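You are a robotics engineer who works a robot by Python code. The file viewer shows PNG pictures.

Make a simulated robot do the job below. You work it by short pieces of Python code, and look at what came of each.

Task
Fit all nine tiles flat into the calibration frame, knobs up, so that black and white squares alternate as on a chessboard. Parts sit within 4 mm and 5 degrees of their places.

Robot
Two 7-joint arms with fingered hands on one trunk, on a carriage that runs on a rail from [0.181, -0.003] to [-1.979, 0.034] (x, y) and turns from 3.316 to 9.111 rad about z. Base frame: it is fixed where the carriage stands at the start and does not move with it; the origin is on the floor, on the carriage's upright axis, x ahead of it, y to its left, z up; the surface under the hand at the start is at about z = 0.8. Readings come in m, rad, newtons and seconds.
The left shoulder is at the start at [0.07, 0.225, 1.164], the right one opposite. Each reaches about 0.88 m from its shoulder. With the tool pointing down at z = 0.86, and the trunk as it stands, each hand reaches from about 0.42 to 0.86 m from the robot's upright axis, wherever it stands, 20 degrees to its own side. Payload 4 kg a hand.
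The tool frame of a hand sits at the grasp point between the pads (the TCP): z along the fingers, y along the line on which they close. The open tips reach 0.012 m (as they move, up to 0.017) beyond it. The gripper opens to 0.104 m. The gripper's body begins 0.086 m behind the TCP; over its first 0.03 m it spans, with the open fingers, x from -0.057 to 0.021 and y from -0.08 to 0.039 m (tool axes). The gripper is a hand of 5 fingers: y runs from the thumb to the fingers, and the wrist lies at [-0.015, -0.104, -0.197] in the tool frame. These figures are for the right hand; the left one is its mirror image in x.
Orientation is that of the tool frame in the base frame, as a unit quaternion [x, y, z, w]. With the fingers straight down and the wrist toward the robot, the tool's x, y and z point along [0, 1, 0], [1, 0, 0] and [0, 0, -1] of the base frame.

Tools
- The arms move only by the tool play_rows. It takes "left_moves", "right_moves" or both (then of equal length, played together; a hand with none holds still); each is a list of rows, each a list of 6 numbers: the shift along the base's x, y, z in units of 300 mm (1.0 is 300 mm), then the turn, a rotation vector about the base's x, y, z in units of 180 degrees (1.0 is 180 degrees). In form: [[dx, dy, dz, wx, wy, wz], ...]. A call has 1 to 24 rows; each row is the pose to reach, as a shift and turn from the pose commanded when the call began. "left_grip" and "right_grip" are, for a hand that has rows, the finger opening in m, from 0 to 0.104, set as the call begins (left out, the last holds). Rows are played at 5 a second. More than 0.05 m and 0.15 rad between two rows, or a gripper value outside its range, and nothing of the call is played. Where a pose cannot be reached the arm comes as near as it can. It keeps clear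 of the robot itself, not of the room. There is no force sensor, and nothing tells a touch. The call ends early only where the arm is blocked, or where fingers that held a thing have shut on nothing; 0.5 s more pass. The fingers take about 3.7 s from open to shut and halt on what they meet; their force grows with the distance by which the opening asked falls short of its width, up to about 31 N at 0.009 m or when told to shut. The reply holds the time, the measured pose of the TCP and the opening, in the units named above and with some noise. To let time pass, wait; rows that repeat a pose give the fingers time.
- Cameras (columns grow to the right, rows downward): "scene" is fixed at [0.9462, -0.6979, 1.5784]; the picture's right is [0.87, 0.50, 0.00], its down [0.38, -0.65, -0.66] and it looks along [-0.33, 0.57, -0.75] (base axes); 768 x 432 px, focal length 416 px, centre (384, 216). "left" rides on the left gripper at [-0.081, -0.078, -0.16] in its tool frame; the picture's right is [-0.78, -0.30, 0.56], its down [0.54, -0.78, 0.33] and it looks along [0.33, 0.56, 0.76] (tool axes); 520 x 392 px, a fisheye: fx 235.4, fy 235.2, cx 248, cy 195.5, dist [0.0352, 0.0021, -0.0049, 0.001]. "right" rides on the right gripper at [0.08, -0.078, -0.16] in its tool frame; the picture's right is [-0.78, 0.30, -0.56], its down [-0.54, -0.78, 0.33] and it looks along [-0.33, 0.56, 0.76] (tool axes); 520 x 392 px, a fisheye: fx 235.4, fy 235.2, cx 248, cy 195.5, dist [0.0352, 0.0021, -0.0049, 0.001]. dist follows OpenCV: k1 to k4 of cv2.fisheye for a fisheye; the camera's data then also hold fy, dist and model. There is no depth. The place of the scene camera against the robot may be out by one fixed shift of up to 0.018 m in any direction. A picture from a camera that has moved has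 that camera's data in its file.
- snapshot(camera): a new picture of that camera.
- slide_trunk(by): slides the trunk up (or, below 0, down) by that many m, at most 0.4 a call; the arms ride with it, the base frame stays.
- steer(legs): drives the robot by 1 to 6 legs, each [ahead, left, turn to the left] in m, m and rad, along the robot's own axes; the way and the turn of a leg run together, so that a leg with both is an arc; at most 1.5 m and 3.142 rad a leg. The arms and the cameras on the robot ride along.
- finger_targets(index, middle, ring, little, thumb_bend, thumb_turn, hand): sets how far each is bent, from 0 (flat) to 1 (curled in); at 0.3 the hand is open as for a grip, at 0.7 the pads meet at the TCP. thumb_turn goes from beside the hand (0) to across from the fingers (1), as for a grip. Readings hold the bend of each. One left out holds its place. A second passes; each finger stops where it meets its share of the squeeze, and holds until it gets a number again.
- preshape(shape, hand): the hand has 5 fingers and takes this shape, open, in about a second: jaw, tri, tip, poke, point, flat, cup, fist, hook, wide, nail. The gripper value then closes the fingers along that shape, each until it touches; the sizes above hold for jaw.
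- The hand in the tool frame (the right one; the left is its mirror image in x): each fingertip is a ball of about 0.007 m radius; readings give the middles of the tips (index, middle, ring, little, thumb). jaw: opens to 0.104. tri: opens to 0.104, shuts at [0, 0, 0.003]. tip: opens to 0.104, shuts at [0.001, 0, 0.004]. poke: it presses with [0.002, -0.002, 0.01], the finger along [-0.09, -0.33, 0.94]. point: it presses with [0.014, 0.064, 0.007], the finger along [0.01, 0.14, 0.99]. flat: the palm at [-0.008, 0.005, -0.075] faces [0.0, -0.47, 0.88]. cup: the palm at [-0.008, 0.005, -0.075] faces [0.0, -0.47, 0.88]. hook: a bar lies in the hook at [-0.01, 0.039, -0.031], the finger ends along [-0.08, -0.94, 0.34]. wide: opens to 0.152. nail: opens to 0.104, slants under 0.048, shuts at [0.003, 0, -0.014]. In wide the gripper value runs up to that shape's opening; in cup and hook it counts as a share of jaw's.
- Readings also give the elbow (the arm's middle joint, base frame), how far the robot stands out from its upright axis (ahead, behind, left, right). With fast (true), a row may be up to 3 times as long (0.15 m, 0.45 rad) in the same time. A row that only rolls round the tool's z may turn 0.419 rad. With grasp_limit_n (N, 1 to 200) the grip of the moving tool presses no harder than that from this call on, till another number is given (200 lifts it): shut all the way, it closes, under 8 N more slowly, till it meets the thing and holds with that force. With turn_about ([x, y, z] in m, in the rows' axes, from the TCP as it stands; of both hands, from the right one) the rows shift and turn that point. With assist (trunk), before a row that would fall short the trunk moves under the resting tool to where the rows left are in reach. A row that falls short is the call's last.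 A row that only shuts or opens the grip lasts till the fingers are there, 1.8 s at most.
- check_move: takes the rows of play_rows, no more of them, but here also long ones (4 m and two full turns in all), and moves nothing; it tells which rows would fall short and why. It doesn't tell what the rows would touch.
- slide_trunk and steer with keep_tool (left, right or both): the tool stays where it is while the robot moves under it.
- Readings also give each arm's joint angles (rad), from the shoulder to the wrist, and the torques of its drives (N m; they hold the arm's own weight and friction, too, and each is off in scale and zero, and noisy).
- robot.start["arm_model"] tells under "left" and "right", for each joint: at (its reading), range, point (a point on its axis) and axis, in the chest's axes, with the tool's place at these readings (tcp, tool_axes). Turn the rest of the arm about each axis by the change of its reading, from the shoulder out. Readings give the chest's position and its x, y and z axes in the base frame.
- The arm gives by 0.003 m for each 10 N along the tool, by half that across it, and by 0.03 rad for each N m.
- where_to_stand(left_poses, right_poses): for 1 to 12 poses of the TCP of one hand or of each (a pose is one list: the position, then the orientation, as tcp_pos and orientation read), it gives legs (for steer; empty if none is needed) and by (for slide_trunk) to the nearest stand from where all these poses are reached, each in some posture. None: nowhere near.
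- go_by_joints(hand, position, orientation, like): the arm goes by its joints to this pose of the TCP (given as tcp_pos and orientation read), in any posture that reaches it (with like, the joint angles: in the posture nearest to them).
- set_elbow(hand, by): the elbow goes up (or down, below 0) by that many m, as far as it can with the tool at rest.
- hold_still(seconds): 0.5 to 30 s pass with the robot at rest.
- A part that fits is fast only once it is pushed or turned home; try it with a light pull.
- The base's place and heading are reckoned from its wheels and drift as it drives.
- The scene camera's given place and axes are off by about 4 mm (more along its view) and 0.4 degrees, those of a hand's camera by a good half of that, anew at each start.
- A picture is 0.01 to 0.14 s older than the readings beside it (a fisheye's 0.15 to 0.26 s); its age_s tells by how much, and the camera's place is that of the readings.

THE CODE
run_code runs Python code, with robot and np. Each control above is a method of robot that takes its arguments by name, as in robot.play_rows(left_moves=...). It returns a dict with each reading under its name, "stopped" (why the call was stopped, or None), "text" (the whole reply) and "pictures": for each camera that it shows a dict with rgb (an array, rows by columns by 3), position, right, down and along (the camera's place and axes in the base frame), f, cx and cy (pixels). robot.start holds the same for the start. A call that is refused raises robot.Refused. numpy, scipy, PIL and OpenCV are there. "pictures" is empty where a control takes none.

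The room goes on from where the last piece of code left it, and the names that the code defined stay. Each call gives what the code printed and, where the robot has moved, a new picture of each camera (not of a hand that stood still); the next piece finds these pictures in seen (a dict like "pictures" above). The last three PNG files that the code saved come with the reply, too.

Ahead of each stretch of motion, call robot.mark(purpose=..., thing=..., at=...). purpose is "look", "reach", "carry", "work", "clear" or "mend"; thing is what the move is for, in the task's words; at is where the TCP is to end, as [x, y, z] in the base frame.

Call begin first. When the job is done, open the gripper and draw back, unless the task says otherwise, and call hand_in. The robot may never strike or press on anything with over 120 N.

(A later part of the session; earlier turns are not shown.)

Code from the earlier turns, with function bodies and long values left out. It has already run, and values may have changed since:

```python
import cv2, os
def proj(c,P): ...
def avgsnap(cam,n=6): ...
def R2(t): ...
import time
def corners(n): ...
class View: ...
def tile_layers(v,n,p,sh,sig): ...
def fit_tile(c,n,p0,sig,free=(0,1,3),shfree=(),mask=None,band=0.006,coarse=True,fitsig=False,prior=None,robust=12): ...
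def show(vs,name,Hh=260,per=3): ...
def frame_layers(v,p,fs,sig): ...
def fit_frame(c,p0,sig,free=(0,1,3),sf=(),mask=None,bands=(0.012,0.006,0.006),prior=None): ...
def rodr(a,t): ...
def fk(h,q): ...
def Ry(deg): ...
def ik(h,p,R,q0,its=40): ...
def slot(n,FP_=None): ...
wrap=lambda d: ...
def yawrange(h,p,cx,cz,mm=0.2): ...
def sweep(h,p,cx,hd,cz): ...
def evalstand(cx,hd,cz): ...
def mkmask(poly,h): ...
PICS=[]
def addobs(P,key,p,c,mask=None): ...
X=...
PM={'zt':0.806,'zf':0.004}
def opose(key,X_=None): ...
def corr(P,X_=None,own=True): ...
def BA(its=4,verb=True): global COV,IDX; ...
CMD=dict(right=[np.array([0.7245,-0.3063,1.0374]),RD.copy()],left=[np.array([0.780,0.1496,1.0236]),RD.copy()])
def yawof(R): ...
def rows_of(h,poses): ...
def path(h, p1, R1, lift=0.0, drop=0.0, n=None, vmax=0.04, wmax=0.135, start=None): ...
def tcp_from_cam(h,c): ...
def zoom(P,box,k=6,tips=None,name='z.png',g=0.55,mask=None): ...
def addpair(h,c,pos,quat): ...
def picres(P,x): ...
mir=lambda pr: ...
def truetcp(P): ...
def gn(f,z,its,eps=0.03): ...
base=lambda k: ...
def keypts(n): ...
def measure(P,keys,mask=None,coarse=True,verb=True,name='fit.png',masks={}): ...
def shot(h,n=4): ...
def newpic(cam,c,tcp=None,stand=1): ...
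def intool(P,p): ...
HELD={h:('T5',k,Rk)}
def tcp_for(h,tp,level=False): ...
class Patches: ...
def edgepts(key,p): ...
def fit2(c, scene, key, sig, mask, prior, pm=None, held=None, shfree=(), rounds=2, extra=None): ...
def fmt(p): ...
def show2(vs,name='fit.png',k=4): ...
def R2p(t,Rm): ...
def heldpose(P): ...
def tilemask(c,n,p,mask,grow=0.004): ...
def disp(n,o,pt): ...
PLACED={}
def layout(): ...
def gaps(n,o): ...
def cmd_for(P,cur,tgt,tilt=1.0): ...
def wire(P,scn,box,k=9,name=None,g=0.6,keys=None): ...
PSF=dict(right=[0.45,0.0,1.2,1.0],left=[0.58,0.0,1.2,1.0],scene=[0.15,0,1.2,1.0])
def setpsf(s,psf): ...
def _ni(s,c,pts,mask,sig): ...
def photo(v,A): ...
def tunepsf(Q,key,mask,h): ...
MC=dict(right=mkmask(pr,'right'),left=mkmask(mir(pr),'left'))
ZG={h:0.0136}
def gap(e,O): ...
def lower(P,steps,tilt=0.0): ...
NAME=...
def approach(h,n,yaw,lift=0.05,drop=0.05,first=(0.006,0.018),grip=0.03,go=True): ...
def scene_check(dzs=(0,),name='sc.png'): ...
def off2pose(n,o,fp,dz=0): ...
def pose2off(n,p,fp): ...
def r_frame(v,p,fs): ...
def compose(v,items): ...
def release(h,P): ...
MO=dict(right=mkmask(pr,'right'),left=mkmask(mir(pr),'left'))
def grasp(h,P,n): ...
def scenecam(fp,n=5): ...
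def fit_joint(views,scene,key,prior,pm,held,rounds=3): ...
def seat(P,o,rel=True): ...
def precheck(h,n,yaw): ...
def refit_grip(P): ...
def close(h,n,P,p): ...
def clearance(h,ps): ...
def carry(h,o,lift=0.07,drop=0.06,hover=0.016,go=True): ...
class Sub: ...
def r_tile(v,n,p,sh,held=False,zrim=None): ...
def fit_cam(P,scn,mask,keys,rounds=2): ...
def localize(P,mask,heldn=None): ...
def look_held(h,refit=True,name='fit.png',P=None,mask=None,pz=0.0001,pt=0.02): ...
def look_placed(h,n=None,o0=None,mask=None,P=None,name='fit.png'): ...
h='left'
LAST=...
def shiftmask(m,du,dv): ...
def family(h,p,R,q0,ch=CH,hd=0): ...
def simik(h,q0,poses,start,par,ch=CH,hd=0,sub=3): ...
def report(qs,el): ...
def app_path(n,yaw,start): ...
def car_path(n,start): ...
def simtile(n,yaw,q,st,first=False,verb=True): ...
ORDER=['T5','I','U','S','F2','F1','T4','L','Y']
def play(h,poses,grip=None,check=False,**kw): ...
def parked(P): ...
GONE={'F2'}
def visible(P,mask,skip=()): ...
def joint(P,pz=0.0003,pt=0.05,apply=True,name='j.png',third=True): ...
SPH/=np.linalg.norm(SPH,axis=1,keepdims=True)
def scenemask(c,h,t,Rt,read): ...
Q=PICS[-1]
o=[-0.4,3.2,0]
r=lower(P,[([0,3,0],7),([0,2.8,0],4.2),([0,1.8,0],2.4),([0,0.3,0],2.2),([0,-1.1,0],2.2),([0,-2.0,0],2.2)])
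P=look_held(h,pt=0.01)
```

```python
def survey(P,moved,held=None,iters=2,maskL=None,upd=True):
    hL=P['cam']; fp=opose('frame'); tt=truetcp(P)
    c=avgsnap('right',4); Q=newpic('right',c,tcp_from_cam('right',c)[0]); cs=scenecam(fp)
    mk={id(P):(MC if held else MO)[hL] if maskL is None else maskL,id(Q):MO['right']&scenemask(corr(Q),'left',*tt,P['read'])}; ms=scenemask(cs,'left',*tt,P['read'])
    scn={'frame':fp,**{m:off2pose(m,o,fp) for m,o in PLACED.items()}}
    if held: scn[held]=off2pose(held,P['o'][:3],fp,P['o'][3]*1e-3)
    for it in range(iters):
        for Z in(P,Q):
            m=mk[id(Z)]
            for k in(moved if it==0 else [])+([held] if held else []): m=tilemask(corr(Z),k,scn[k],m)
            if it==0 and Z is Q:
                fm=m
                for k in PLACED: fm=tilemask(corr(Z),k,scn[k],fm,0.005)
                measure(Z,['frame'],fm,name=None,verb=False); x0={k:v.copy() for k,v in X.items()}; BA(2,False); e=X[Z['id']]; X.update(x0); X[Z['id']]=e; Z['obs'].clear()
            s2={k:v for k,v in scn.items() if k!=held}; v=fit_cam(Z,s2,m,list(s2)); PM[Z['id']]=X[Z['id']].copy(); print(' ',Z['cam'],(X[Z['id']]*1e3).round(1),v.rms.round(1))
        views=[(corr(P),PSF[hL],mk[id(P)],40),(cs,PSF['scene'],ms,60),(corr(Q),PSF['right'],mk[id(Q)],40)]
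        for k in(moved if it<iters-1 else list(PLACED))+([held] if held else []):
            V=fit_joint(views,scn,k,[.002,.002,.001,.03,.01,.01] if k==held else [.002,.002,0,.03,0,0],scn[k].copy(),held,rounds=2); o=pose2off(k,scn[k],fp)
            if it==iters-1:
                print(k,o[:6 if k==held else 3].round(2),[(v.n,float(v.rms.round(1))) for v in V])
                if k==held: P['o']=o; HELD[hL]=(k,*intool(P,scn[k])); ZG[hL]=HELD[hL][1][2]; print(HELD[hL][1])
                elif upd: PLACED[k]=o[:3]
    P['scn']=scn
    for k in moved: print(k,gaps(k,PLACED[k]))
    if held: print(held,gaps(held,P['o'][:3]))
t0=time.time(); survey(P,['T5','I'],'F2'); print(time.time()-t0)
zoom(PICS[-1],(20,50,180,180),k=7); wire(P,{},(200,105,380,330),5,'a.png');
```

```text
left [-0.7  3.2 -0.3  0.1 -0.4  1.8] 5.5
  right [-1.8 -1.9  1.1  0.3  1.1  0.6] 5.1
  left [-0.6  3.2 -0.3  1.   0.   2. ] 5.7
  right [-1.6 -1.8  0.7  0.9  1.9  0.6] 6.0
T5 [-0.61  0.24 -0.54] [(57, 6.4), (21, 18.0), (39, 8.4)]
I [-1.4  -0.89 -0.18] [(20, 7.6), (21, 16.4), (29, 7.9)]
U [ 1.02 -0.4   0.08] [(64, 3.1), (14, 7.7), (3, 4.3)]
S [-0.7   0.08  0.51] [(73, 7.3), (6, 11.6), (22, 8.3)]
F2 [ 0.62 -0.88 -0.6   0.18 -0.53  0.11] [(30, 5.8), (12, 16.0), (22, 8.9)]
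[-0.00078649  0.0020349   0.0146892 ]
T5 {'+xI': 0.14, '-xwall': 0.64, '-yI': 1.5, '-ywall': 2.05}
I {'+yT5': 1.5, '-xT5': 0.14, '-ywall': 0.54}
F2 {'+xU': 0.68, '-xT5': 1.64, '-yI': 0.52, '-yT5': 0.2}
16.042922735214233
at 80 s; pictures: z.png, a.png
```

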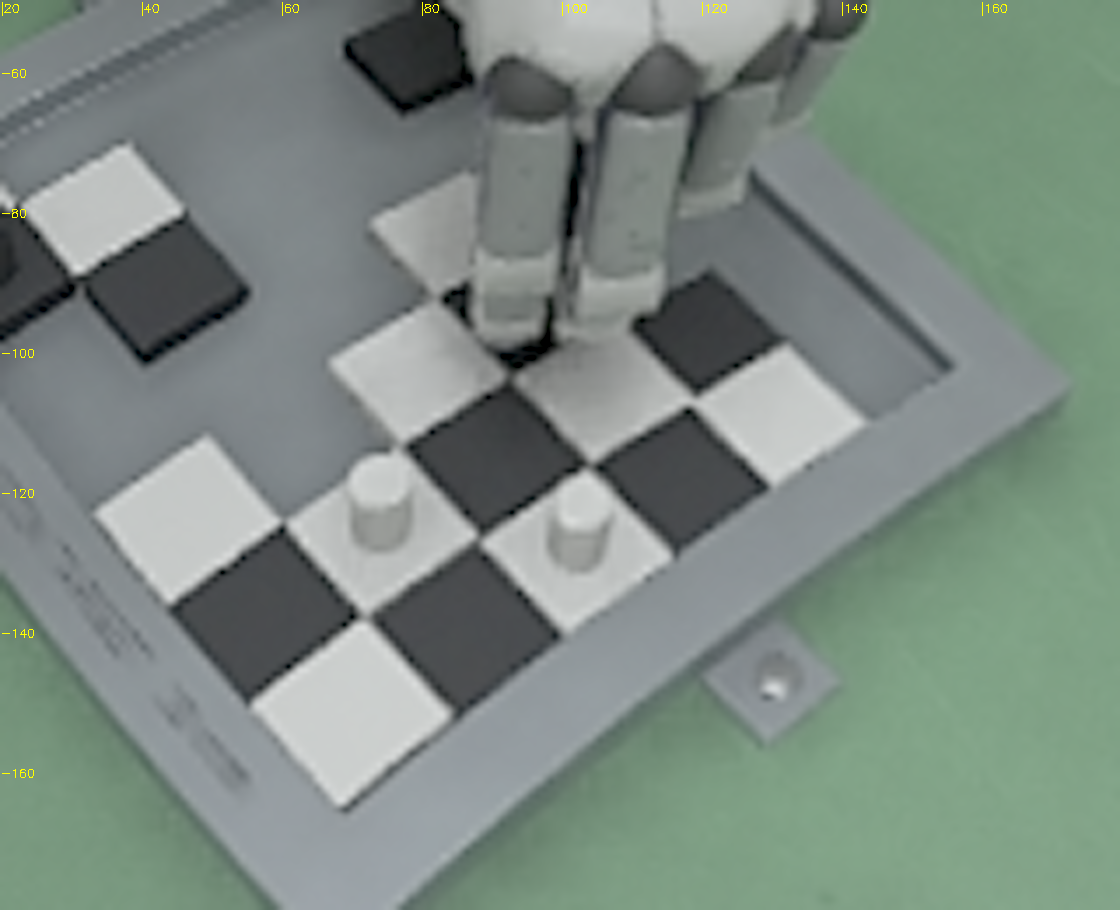

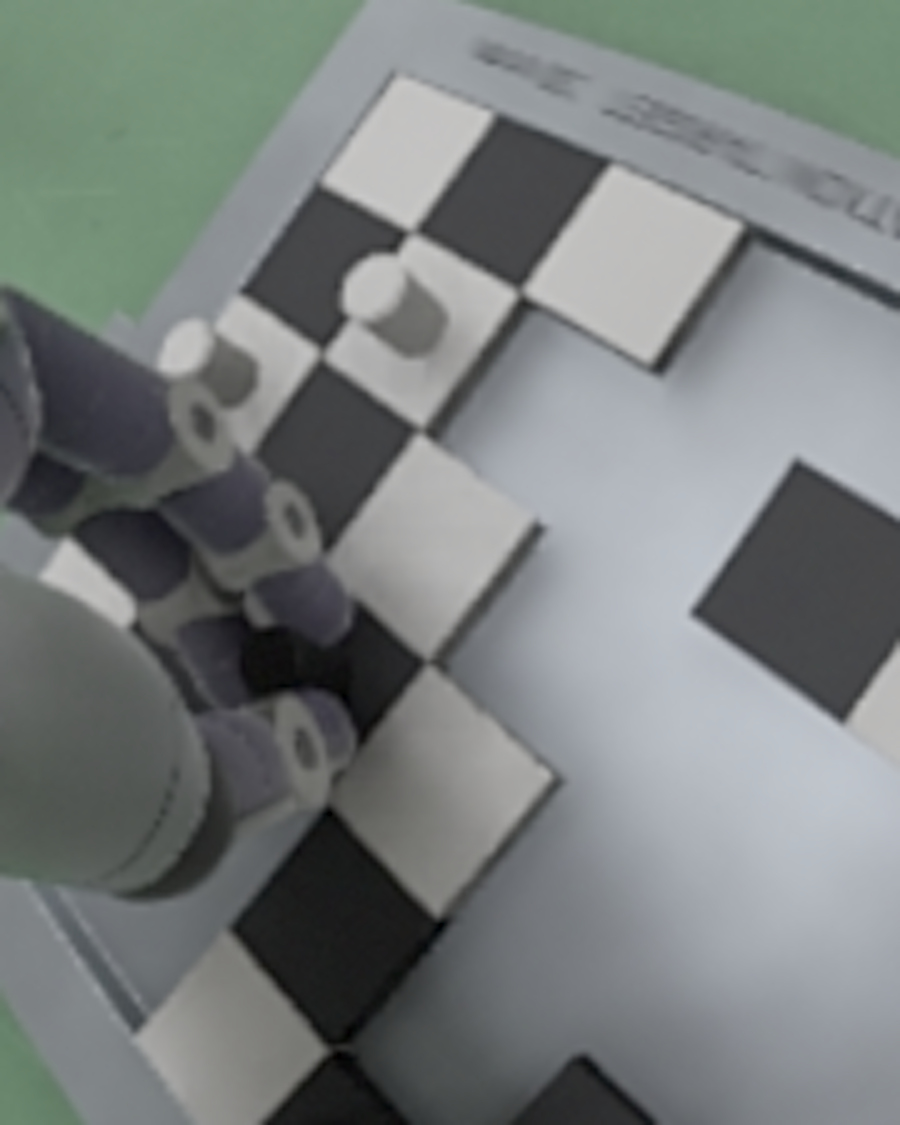

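```python
robot.mark(purpose="work",thing="big T tile",at=(CMD[h][0]+[-0.003,-0.001,0.0015]).tolist())
r=lower(P,[([0.2,-1.4,0],1.6),([-0.4,-2.0,0.7],2.0),([-1.4,-2.1,0.7],2.0),([-2.4,-2.1,0.7],2.0)]); print(r['left_fingertips'],r['left_joint torques'])
def look3(moved,o):
    P=shot('left'); n=HELD['left'][0]; m=MC['left']
    for k in moved: m=tilemask(corr(P),k,off2pose(k,PLACED[k],opose('frame')),m)
    localize(P,m,n); P['o']=pose2off(n,heldpose(P),opose('frame')); print('by hand pose',P['o'].round(2)); survey(P,moved,n); print('true-cmd',((truetcp(P)[0]-P['cmd'][0])*1e3).round(2)); return P
PLACED['T5']=np.array([-1.2,-0.6,-0.2]); P=look3(['T5','I'],None)
```

```text
move mm [-3.09 -1.14  1.82] deg [0.   0.01 1.3 ]
left t 80.6 stopped None tcp [0.7038, -0.1229, 0.828] yaw -114.4 err mm [0.8 1.7 0.5] mrad [ 6.  1. -4.] w 0.0025
[[-0.0084, 0.0091, 0.0037], [0.0095, 0.0056, 0.0037], [0.0249, -0.0042, -0.0654], [0.0369, -0.0045, -0.0707], [0.0006, -0.0109, 0.0026]] [17.62, -5.22, 6.21, 5.42, 1.21, 0.77, -0.01]
left cam-tcp [ 0.7025 -0.1226  0.829 ] err mm [-0.5  2.1  1.5] mrad [ 1.8 -1.  -3.6]
 cam fit [] [ 0.3  0.8 -0.5 -0.1 -4.4  0.8] -> [ 0.9  0.7 -0.8  1.3  0.5  1.8] rms 5.8
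by hand pose [-0.87 -2.39  0.47  1.44 -0.34  0.09]
  left [ 0.9  0.7 -0.8  1.2  0.5  1.8] 5.9
  right [-0.2 -3.1  1.3 -0.5  0.   0.2] 4.9
  left [ 0.9  0.7 -0.9  2.   0.9  1.9] 6.0
  right [ 0.  -3.1  1.  -0.   1.   0.3] 5.8
T5 [-0.99 -0.9   0.06] [(58, 6.3), (21, 16.6), (37, 8.1)]
I [-1.37 -1.08 -0.17] [(20, 7.9), (21, 15.7), (29, 8.5)]
U [ 1.06 -0.37  0.12] [(62, 3.4), (15, 8.0), (4, 3.9)]
S [-0.7   0.1   0.51] [(73, 7.5), (6, 10.7), (22, 7.7)]
F2 [-1.09 -1.48  0.26  1.51  0.22  0.74] [(31, 6.1), (12, 15.3), (22, 9.0)]
[-0.00136572  0.00130024  0.01449798]
T5 {'+xI': 0.26, '-xwall': 0.63, '-yI': 0.76, '-ywall': 0.72}
I {'+yT5': 0.76, '-xT5': 0.26, '-ywall': 0.37}
F2 {'+xU': 3.06, '-xT5': 0.72, '-yI': 0.31, '-yT5': -0.06}
true-cmd [0.41 2.78 0.62]
at 81 s; pictures: scene
```

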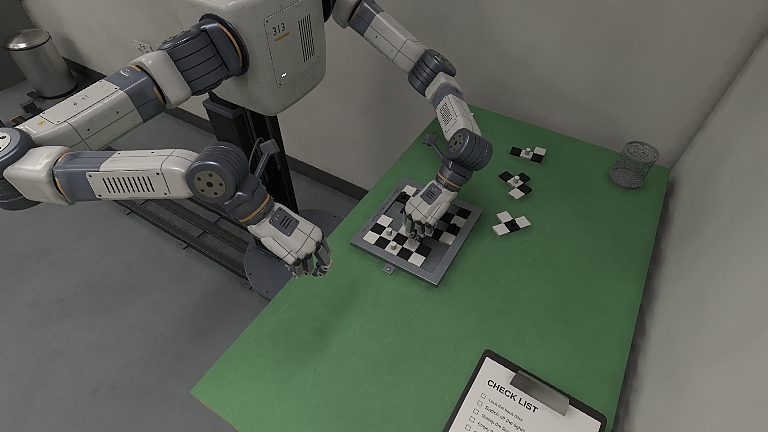

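```python
def gap(e,O):
    n,o,d,pt=e; G=0.28; g=G-disp(n,O[n],pt)@d
    return g+(0.97 if o=='wall' else 0.6 if o=='#' else G+disp(o,O[o],pt)@d)
robot.mark(purpose="carry",thing=NAME['F2'],at=(CMD[h][0]+[0.0015,0.001,-0.002]).tolist())
r=lower(P,[([0.2,-0.8,-0.1],1.5),([0.5,-0.7,-0.2],0.8),([0.5,-0.7,-0.2],-0.5)]); print(r['left_joint torques'])
def release3(o,moved=()):
    h='left'; n=HELD[h][0]; robot.mark(purpose="clear",thing=NAME[n],at=(CMD[h][0]+[0,0,0.03]).tolist())
    play(h,[tuple(CMD[h])],grip=0.026); P=look_placed(h,n,o); survey(P,[n]+list(moved)); return P
P=release3([-0.5,-1.3,0])
O=layout()
for n in ORDER[5:]: print(n,O[n].round(2),gaps(n,O[n]))
```

```text
move mm [ 1.61  0.75 -2.01] deg [-0.01  0.   -0.46]
left t 81.7 stopped None tcp [0.7051, -0.1241, 0.8257] yaw -114.5 err mm [ 0.5 -0.2  0.2] mrad [ 2. -0.  2.] w 0.003
[17.62, -2.99, 6.31, 4.47, 0.71, 0.58, -0.08]
left t 83.1 stopped None tcp [0.7051, -0.1244, 0.8258] yaw -114.5 err mm [ 0.5 -0.5  0.3] mrad [ 2. -0.  2.] w 0.03
left cam-tcp [ 0.7033 -0.1249  0.8272] err mm [-1.3 -1.   1.7] mrad [ 1.4 -1.3  4.7]
 cam fit [] [-0.7  2.4 -1.1 -0.3 -4.4 -0.4] -> [-0.2  2.5 -1.2  0.6  1.8  0.5] rms 6.4
  free fit F2 [ 1.91  0.78  0.25 -1.18  1.22 -2.52]
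  placed F2 [ 1.56  2.67 -0.09] was [-0.5 -1.3  0. ] n 35 rms 11.5
  placed S [-0.71  0.1   0.5 ] was [-0.7   0.1   0.51] n 73 rms 8.0
  placed U [ 1.07 -0.37  0.05] was [ 1.06 -0.37  0.12] n 57 rms 4.1
  placed I [-1.43 -1.11 -0.52] was [-1.37 -1.08 -0.17] n 17 rms 8.2
  placed T5 [-0.95 -0.9  -0.05] was [-0.99 -0.9   0.06] n 56 rms 7.0
  left [-0.2  2.5 -1.2  0.6  1.6  0.5] 6.3
  right [-1.4 -2.4  0.2 -0.4  2.   0.6] 5.9
  left [-0.2  2.5 -1.2  0.9  1.5  0.2] 6.3
  right [-1.2 -2.3  0.1 -0.2  3.2  0.7] 6.4
T5 [-0.96 -0.95 -0.08] [(56, 6.7), (21, 18.7), (37, 7.0)]
I [-1.32 -1.03 -0.12] [(17, 8.4), (21, 15.5), (29, 7.0)]
U [ 1.09 -0.42  0.03] [(57, 3.9), (15, 8.1), (3, 4.8)]
S [-0.71  0.08  0.49] [(73, 8.0), (6, 10.7), (22, 8.4)]
F2 [ 1.59 11.47  0.13] [(41, 5.6), (8, 14.2), (17, 10.3)]
F2 {'+xU': 0.12, '-xT5': 3.12, '-yI': 13.05, '-yT5': 12.9}
F1 [-0.    5.66  0.27] {'+xF2': 1.97, '+xS': 0.19, '+yS': -4.94, '-xT5': 1.53, '-xwall': 1.04, '-yF2': -5.07, '-yT5': 6.9}
T4 [ 0.    5.6  -0.31] {'+xU': 1.38, '+yU': -5.4, '-xS': 0.8, '-yF2': -5.43, '-yU': 6.34}
L [ 0.    5.4  -0.17] {'+xwall': 1.12, '+yU': -5.41, '-xF2': -1.17, '-xI': 1.78, '-yF2': -5.57, '-ywall': 6.6}
Y [-0.   1.2  0. ] {'+x#': 0.88, '+ywall': 0.05, '-xS': 1.14, '-yS': 1.29, '-yU': 2.19}
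at 83 s; pictures: scene, left, fit.png
```

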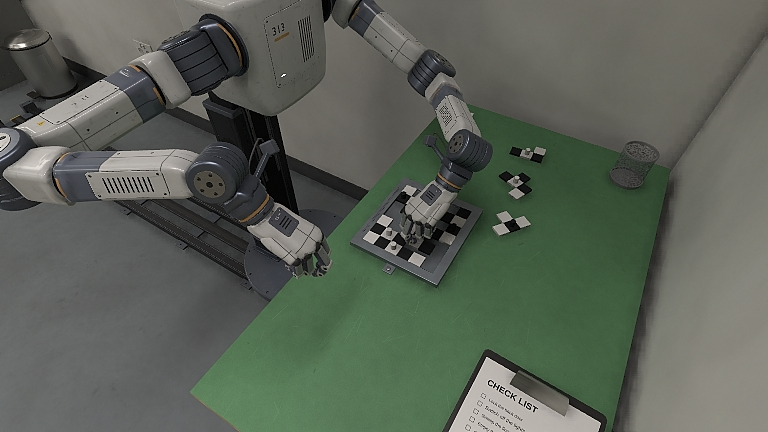

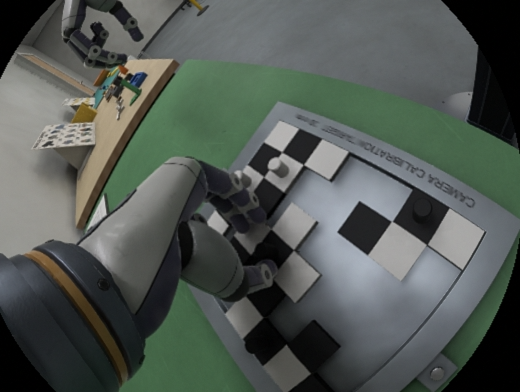

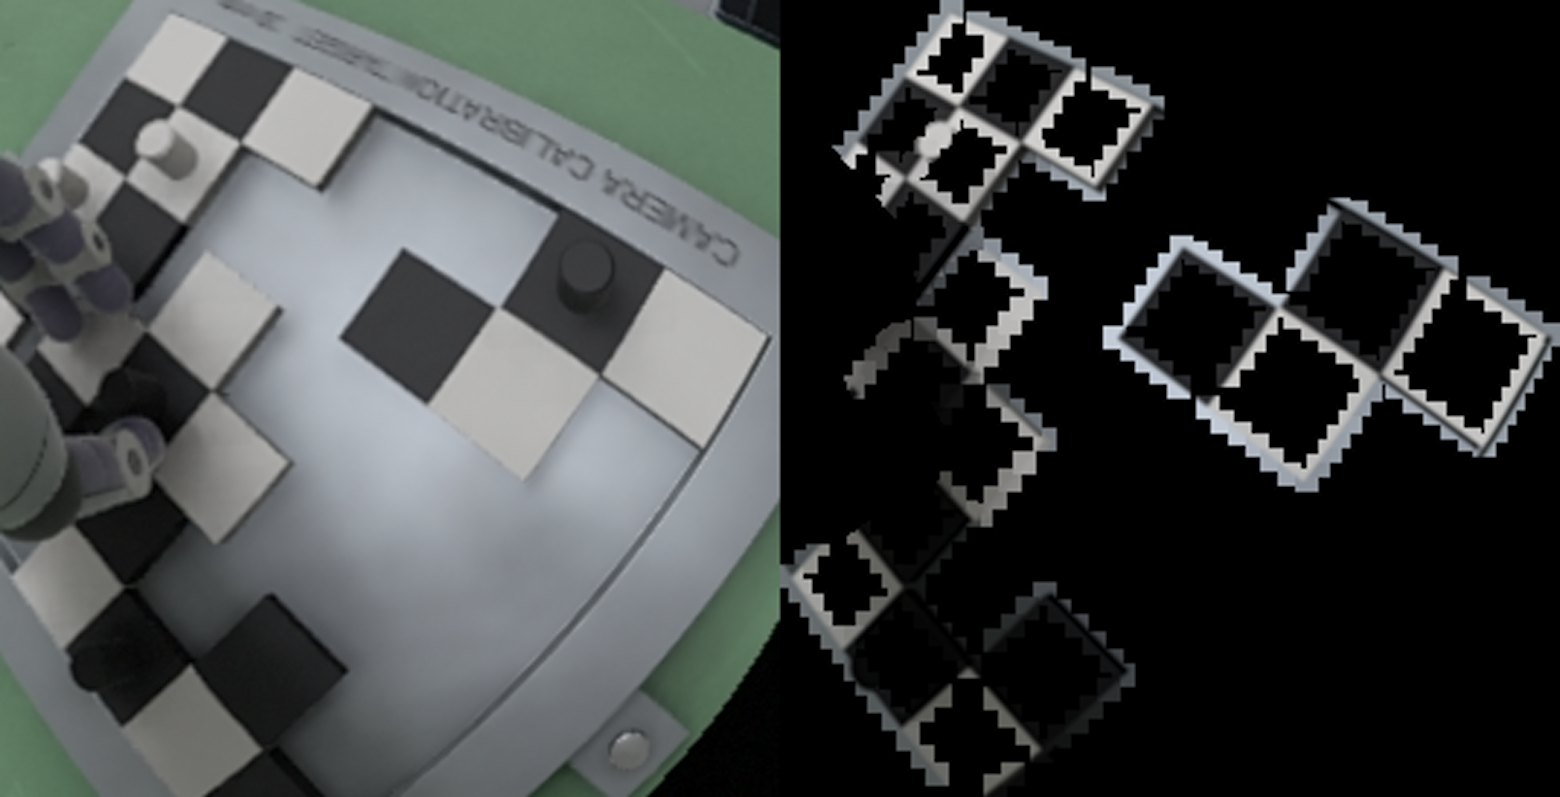

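```python
print(LAST['left_fingertips'],(intool(P,P['scn']['F2'])[0]*1e3).round(2),((truetcp(P)[0]-CMD[h][0])*1e3).round(2))
zoom(P,(200,180,330,310),k=7,tips=[LAST['left_fingertips'][i] for i in(0,1,4)],g=0.45); zoom(PICS[-1],(40,40,160,140),k=7,name='a.png',g=0.45)
```

```text
[[-0.009, 0.0201, 0.0043], [0.0089, 0.0194, 0.0042], [0.0253, -0.0065, -0.056], [0.0373, -0.008, -0.0622], [0.0001, -0.0261, 0.0025]] [ -3.86 -12.06  13.43] [-1.49  1.48  0.52]
at 83 s; pictures: z.png, a.png
```

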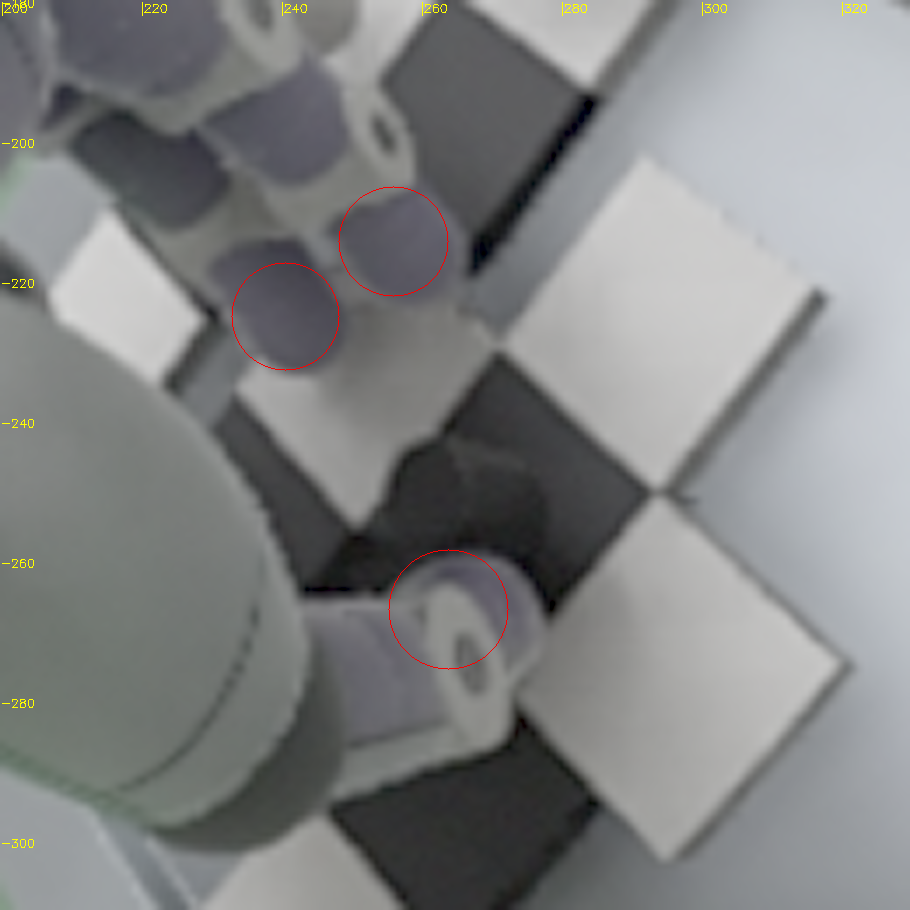

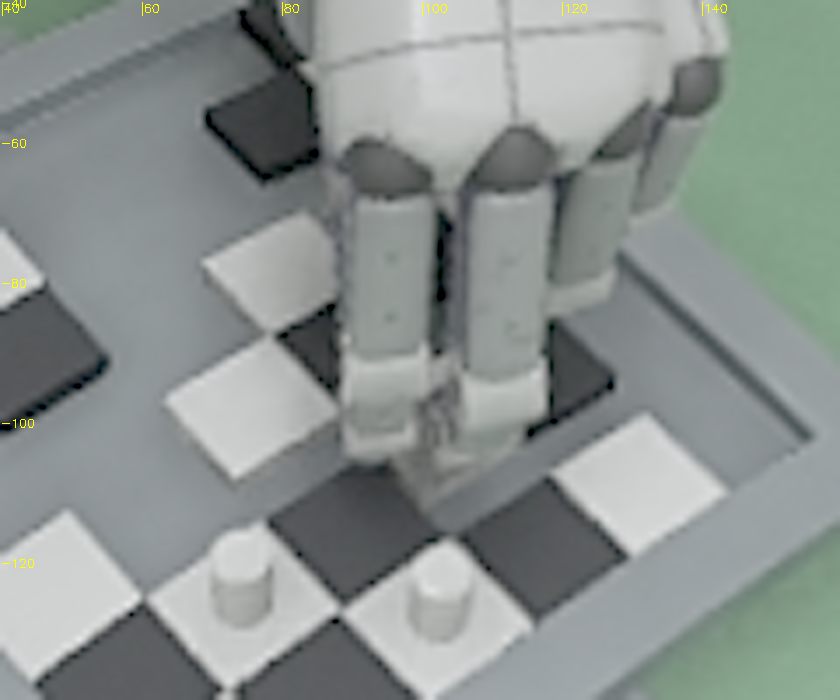

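```python
d=np.array([-0.0021,-0.0128,0]); p0,R0=CMD[h]
robot.mark(purpose="mend",thing=NAME['F2'],at=(p0+d).tolist())
r=play(h,[(p0+d*s,R0) for s in(0.2,0.5,0.77,0.93,1)]); print(r['left_fingertips'],r['left_joint torques'])
del PLACED['F2']; P=look_placed(h,'F2',[-0.3,-0.8,0]); survey(P,['F2']); print((intool(P,P['scn']['F2'])[0]*1e3).round(2))
```

```text
left t 84.4 stopped None tcp [0.7026, -0.1363, 0.8265] yaw -114.5 err mm [0.1 0.4 1. ] mrad [ 4. -1.  2.] w 0.027
[[-0.009, 0.0201, 0.0043], [0.0089, 0.0194, 0.0042], [0.0248, -0.0066, -0.0545], [0.0356, -0.0077, -0.062], [-0.0005, -0.023, 0.0028]] [17.52, -4.72, 5.67, 4.8, 0.73, 0.69, -0.14]
left cam-tcp [ 0.7026 -0.1378  0.8274] err mm [ 0.1 -1.1  1.9] mrad [ 3.6 -1.1  3. ]
 cam fit [] [-1.4  3.2 -0.8 -0.3 -2.2  0.4] -> [-1.1  3.6 -0.6 -0.2  0.4  2.3] rms 6.7
  free fit F2 [-1.48 -1.35 -0.19  0.27 -0.46  0.04]
  placed F2 [-1.4  -1.38 -0.01] was [-0.3 -0.8  0. ] n 41 rms 6.1
  placed S [-0.71  0.09  0.46] was [-0.71  0.08  0.49] n 73 rms 7.9
  placed U [ 1.08 -0.44  0.08] was [ 1.09 -0.42  0.03] n 59 rms 3.6
  placed I [-1.46 -1.1  -0.45] was [-1.32 -1.03 -0.12] n 18 rms 7.2
  placed T5 [-0.91 -0.92 -0.14] was [-0.96 -0.95 -0.08] n 59 rms 6.7
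  left [-1.1  3.6 -0.6 -0.3  0.2  2.3] 6.7
  right [-1.5 -2.5  0.1 -0.6  1.8  0.5] 5.7
  left [-1.1  3.6 -0.7 -0.1  0.4  2.3] 6.6
  right [-1.3 -2.5 -0.2 -0.   2.1  0.7] 6.6
T5 [-0.91 -0.95 -0.18] [(59, 6.6), (19, 19.1), (36, 7.6)]
I [-1.36 -1.07 -0.18] [(18, 7.4), (21, 16.3), (29, 8.9)]
U [ 1.06 -0.44  0.08] [(59, 3.6), (15, 7.7), (5, 4.2)]
S [-0.72  0.08  0.46] [(73, 7.9), (5, 11.1), (22, 7.8)]
F2 [-1.42 -1.39 -0.01] [(41, 6.1), (8, 17.5), (18, 10.4)]
F2 {'+xU': 3.06, '-xT5': 0.0, '-yI': 0.28, '-yT5': 0.18}
[ -4.85 -10.29  14.2 ]
at 84 s; pictures: scene, left, fit.png
```

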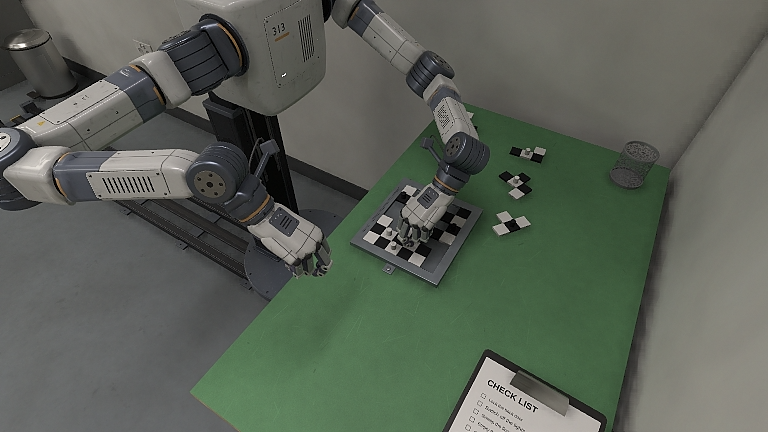

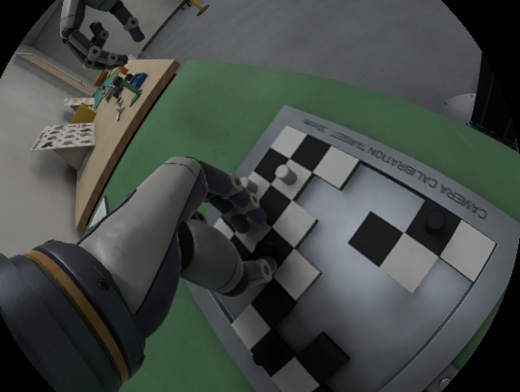

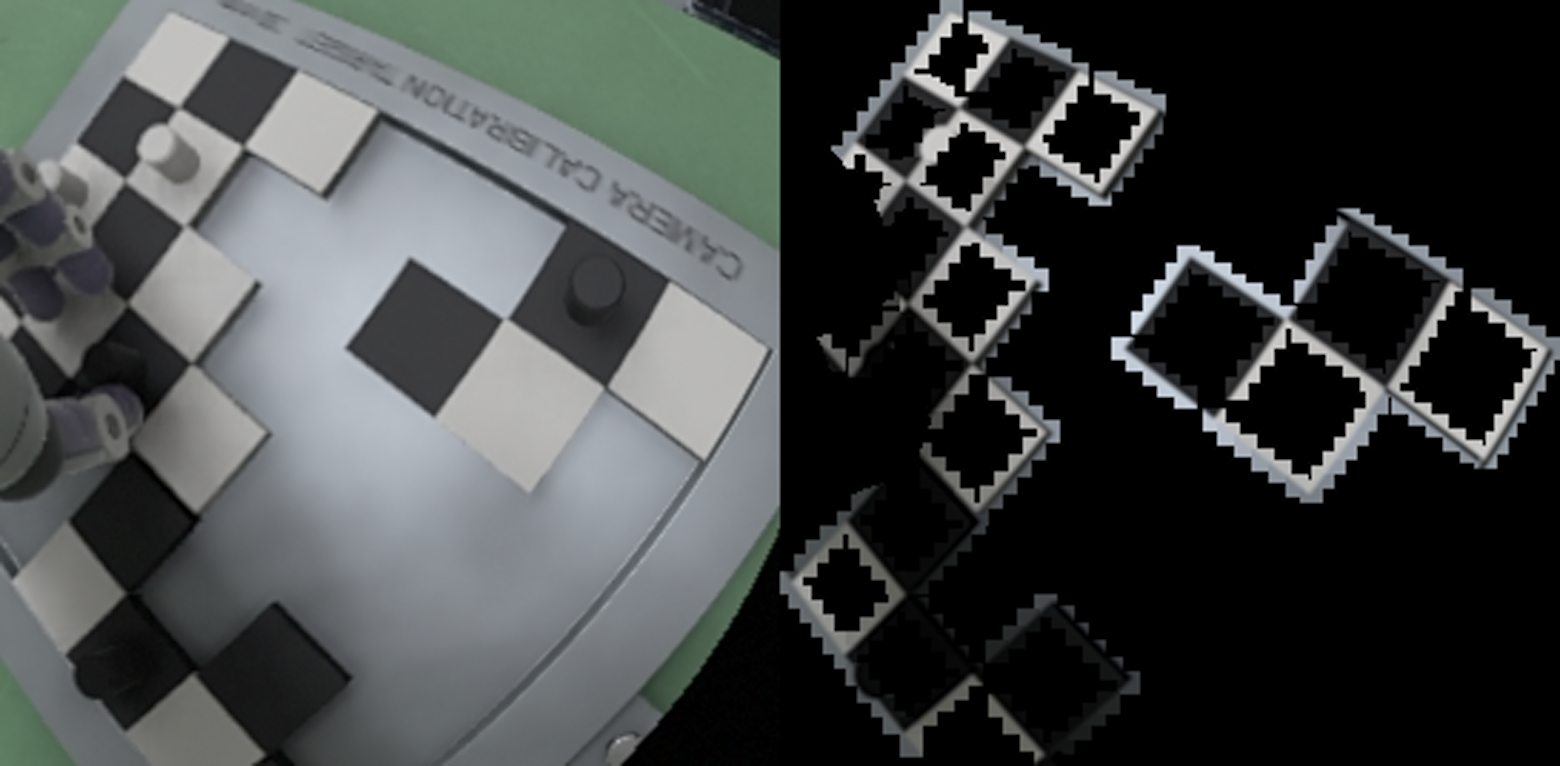

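```python
p0,R0=CMD[h]; robot.mark(purpose="clear",thing=NAME['F2'],at=(p0+[0,0,0.03]).tolist())
r=play(h,[(p0+R0@[0,-y,0]+[0,0,z],R0) for y,z in[(0.0015,0.0005),(0.003,0.005),(0.004,0.016),(0.004,0.028)]])
P=look_placed(h,name=None); survey(P,['F2'])
```

```text
left t 85.6 stopped None tcp [0.7041, -0.1332, 0.8542] yaw -114.4 err mm [-0.1 -0.1  0.8] mrad [ 2. -0.  4.] w 0.0249
left cam-tcp [ 0.704  -0.1337  0.8543] err mm [-0.2 -0.7  0.9] mrad [ 0.9 -1.4  3.8]
 cam fit [] [-1.6  1.5 -3.1  0.5 -3.8  0. ] -> [-1.1  1.2 -3.6  2.2  0.1  0.5] rms 6.7
  placed F2 [-1.47 -1.29  0.6 ] was [-1.42 -1.39 -0.01] n 43 rms 6.0
  placed S [-0.73  0.08  0.47] was [-0.72  0.08  0.46] n 68 rms 7.7
  placed U [ 1.   -0.44  0.01] was [ 1.06 -0.44  0.08] n 60 rms 3.4
  placed I [-1.53 -1.01 -0.32] was [-1.36 -1.07 -0.18] n 20 rms 7.1
  placed T5 [-0.89 -0.93 -0.23] was [-0.91 -0.95 -0.18] n 61 rms 6.9
  left [-1.1  1.2 -3.5  1.8 -0.2  0.6] 6.5
  right [-1.4 -2.4  0.2 -0.4  2.   0.4] 5.9
  left [-1.1  1.2 -3.5  1.9 -0.3  0.6] 6.4
  right [-1.3 -2.4 -0.2  0.3  2.2  0.7] 6.6
T5 [-0.89 -0.99 -0.26] [(61, 7.0), (21, 17.7), (37, 7.7)]
I [-1.37 -1.07 -0.17] [(20, 7.7), (21, 16.2), (29, 7.2)]
U [ 1.02 -0.44  0.01] [(60, 3.5), (18, 7.0), (5, 4.3)]
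S [-0.73  0.07  0.47] [(68, 7.6), (3, 11.4), (22, 8.3)]
F2 [-1.46 -1.3   0.64] [(43, 6.0), (13, 16.4), (23, 10.3)]
F2 {'+xU': 3.22, '-xT5': 0.08, '-yI': 0.2, '-yT5': -0.19}
at 86 s; pictures: scene, left
```

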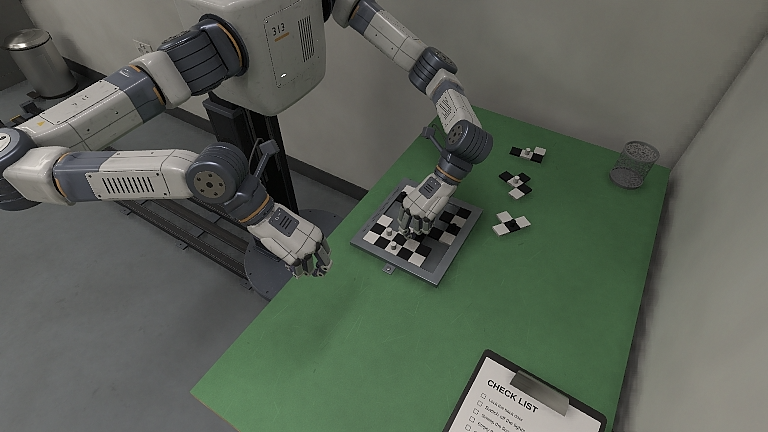

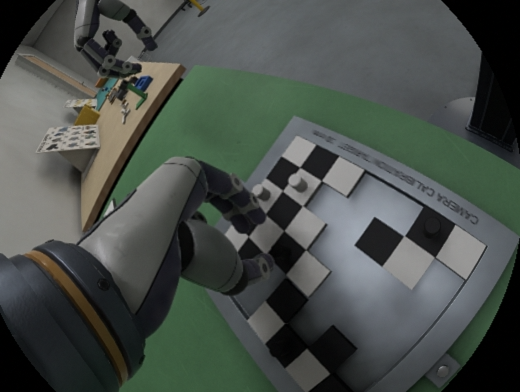

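```python
ORDER=['T5','I','U','S','F2','L','F1','T4','Y']
if precheck(h,'L',-90):
    P=approach(h,'L',-90,first=(0.008,),lift=0.03); P=grasp(h,P,'L'); print(LAST['stands out'],LAST['left_elbow'],LAST['left_joint torques'])
```

```text
L -90 -4 every row is in reach
17 every row is in reach
wall 0.063 table 0.146 margin 0.43 j2 end el [0.52 0.39 1.06]
left t 89.5 stopped None tcp [0.8308, 0.3033, 0.8495] yaw -90.1 err mm [1.5 1.1 1.2] mrad [-2. -4. -2.] w 0.0292
left cam-tcp [0.8312 0.3029 0.849 ] err mm [1.9 0.6 0.7] mrad [-0.5 -6.5 -2.1]
  left L d mm [ 2.  -1.5 -1.4] deg [-0.11  0.    0.  ] rms 5.1
knob in tool [-0.2  3.1 43.8] [1.173, 0.574, -0.941, 0.684, 1.7, -1.552, -1.576]
  left T4 d mm [ 1.2 -0.6 -0.6] deg [-0.36  0.    0.  ] rms 4.4
true-cmd [0.4 1.7 1.1] down [  0.2  -0.8 -28.5]
left t 90.9 stopped None tcp [0.83, 0.3021, 0.821] yaw -90.1 err mm [0.6 0.6 1.2] mrad [ 0. -4. -2.] w 0.0292
left cam-tcp [0.8295 0.3017 0.8196] err mm [ 0.1  0.3 -0.2] mrad [ 0.3 -4.8 -2.4]
  left L d mm [ 0.2 -0.9 -3.3] deg [-0.24  0.    0.  ] rms 5.6
  left T4 d mm [-1.3  1.7 -1.3] deg [-0.34  0.    0.  ] rms 4.6
knob in tool [ 0.2  1.6 16.5]
zs [0.0165 0.0156 0.0136]
left t 92.6 stopped None tcp [0.83, 0.3021, 0.8209] yaw -90.0 err mm [0.6 0.6 1.1] mrad [ 0. -4. -0.] w 0.0053
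[[-0.0102, 0.0083, 0.0033], [0.0086, 0.007, 0.0038], [0.0247, -0.0077, -0.0605], [0.0355, -0.008, -0.0659], [-0.0015, -0.011, 0.0016]]
left cam-tcp [0.8295 0.3018 0.8196] err mm [ 0.1  0.4 -0.2] mrad [ 0.6 -4.6 -2. ]
grip: moved mm [ 0.86 -0.78 -1.84] deg [-0.5   1.13 -0.83] rms 4.9 3.9 [ 0.81  1.81 15.24]
[0.713, 2.38, 0.467, 0.632] [0.5265, 0.3849, 1.0495] [19.16, 2.97, 4.54, 4.18, 0.73, -0.08, -0.07]
at 93 s; pictures: scene, left, fit.png
```

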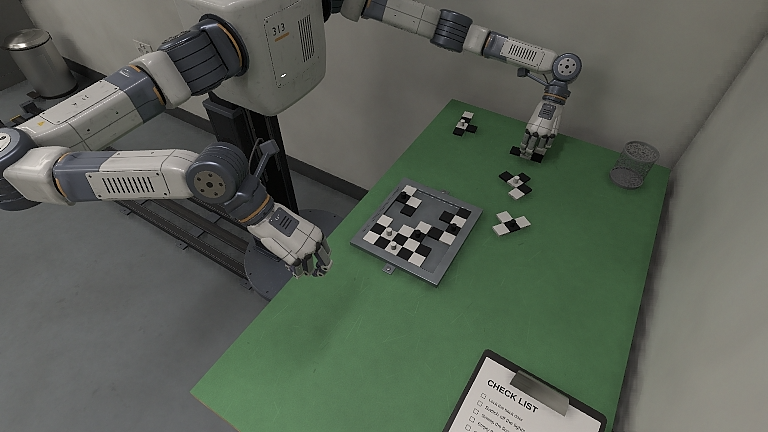

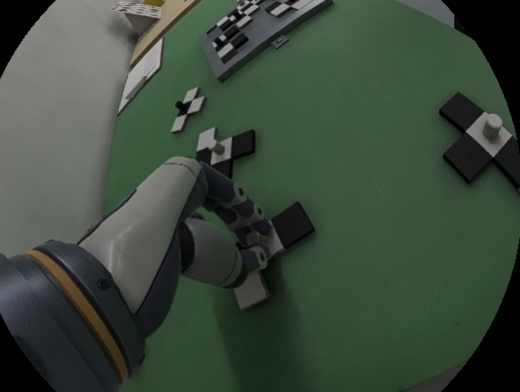

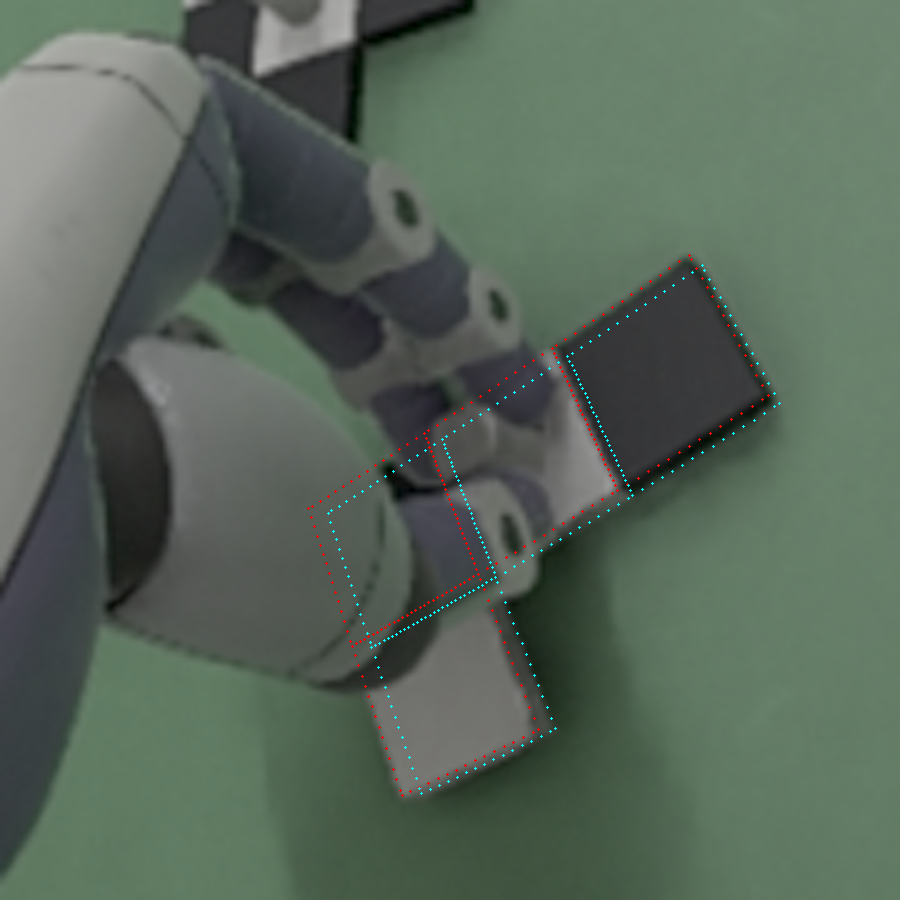

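```python
GONE.add('L'); ZG[h]=0.0158
print(gaps('L',[-0.3,-0.7,0]))
P=carry(h,[-0.3,-0.7,0],lift=0.08); joint(P,pz=0.002)
```

```text
{'+xwall': 1.55, '+yU': 0.81, '-xF2': 1.22, '-xI': 1.58, '-yF2': 0.66, '-ywall': 0.55}
22 yaw -3.8 every row is in reach clear 0.0101
wall 0.045 table 0.122 margin 0.29 j2 end el [0.54 0.16 1.  ]
left t 97.5 stopped None tcp [0.7612, -0.1543, 0.8442] yaw -3.9 err mm [ 0.8 -0.2  1. ] mrad [ 1.  1. -2.] w 0.0046
[[-0.0102, 0.0083, 0.0033], [0.0095, 0.0056, 0.0047], [0.0254, -0.0035, -0.0648], [0.037, -0.0056, -0.0703], [-0.0008, -0.0113, 0.0032]] [1.176, -0.084, -1.435, 1.274, 0.531, -1.414, 1.29]
left cam-tcp [ 0.7597 -0.1545  0.8443] err mm [-0.7 -0.4  1.2] mrad [ 1.5  2.3 -2.9]
 cam fit [] [-0.3 -0.3 -0.2  2.   0.9 -0.5] -> [ 0.3 -0.  -1.2  7.6 -2.2  0.8] rms 6.0
 in-hand change mm [-0.33 -0.07 -0.48] deg [1.73 0.23 1.39] rms 5.1
 frame mm [-0.27  0.16  0.  ] deg [-0.  0.  0.] rms 6.0
  placed T5 [-0.95 -1.2  -0.37] was [-0.89 -0.99 -0.26] n 48 rms 6.9
  placed I [-1.3  -1.24 -0.09] was [-1.37 -1.07 -0.17] n 68 rms 6.3
  placed U [ 1.08 -0.42  0.13] was [ 1.02 -0.44  0.01] n 34 rms 4.3
  placed S [-0.41  0.19  0.15] was [-0.73  0.07  0.47] n 11 rms 3.2
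  placed F2 [-1.38 -1.46  0.52] was [-1.46 -1.3   0.64] n 74 rms 4.6
 true-cmd mm [-0.43 -0.42 -0.01] knob in tool [ 0.71  1.48 15.72] torq [17.22, -3.24, 6.88, 3.41, -0.73, 0.27, -0.15]
L [dx dy yaw dz tx ty] [-1.08 -1.1   1.62 15.46  1.35  2.48] gaps {'+xwall': 1.06, '+yU': 0.8, '-xF2': -0.16, '-xI': 1.23, '-yF2': -0.67, '-ywall': -0.27}
 cam fit [] [-1.6 -1.9 -0.5 -0.5  0.5  0.6] -> [-1.4 -1.9 -0.7  0.2  1.5  0.9] rms 5.8
JOINT L [-1.79 -1.64  0.81 16.62 -0.35  2.66] [(33, 4.5), (7, 18.7), (17, 6.8)] knob [ 0.15  0.79 14.55] {'+xwall': 2.41, '+yU': 1.55, '-xF2': -0.24, '-xI': 0.3, '-yF2': -0.58, '-ywall': -0.6}
 cam fit [] [-1.6 -1.8 -0.5 -0.5  0.4  0.6] -> [-1.4 -1.9 -0.7  0.2  1.6  0.9] rms 5.6
JOINT L [-2.36 -2.32  0.18 18.37 -0.26  0.72] [(34, 4.5), (7, 11.1), (17, 5.9)] knob [-0.55  0.26 12.79] {'+xwall': 3.47, '+yU': 2.4, '-xF2': -0.79, '-xI': -0.43, '-yF2': -1.0, '-ywall': -1.12}
at 98 s; pictures: scene, left, fit.png, j.png
```

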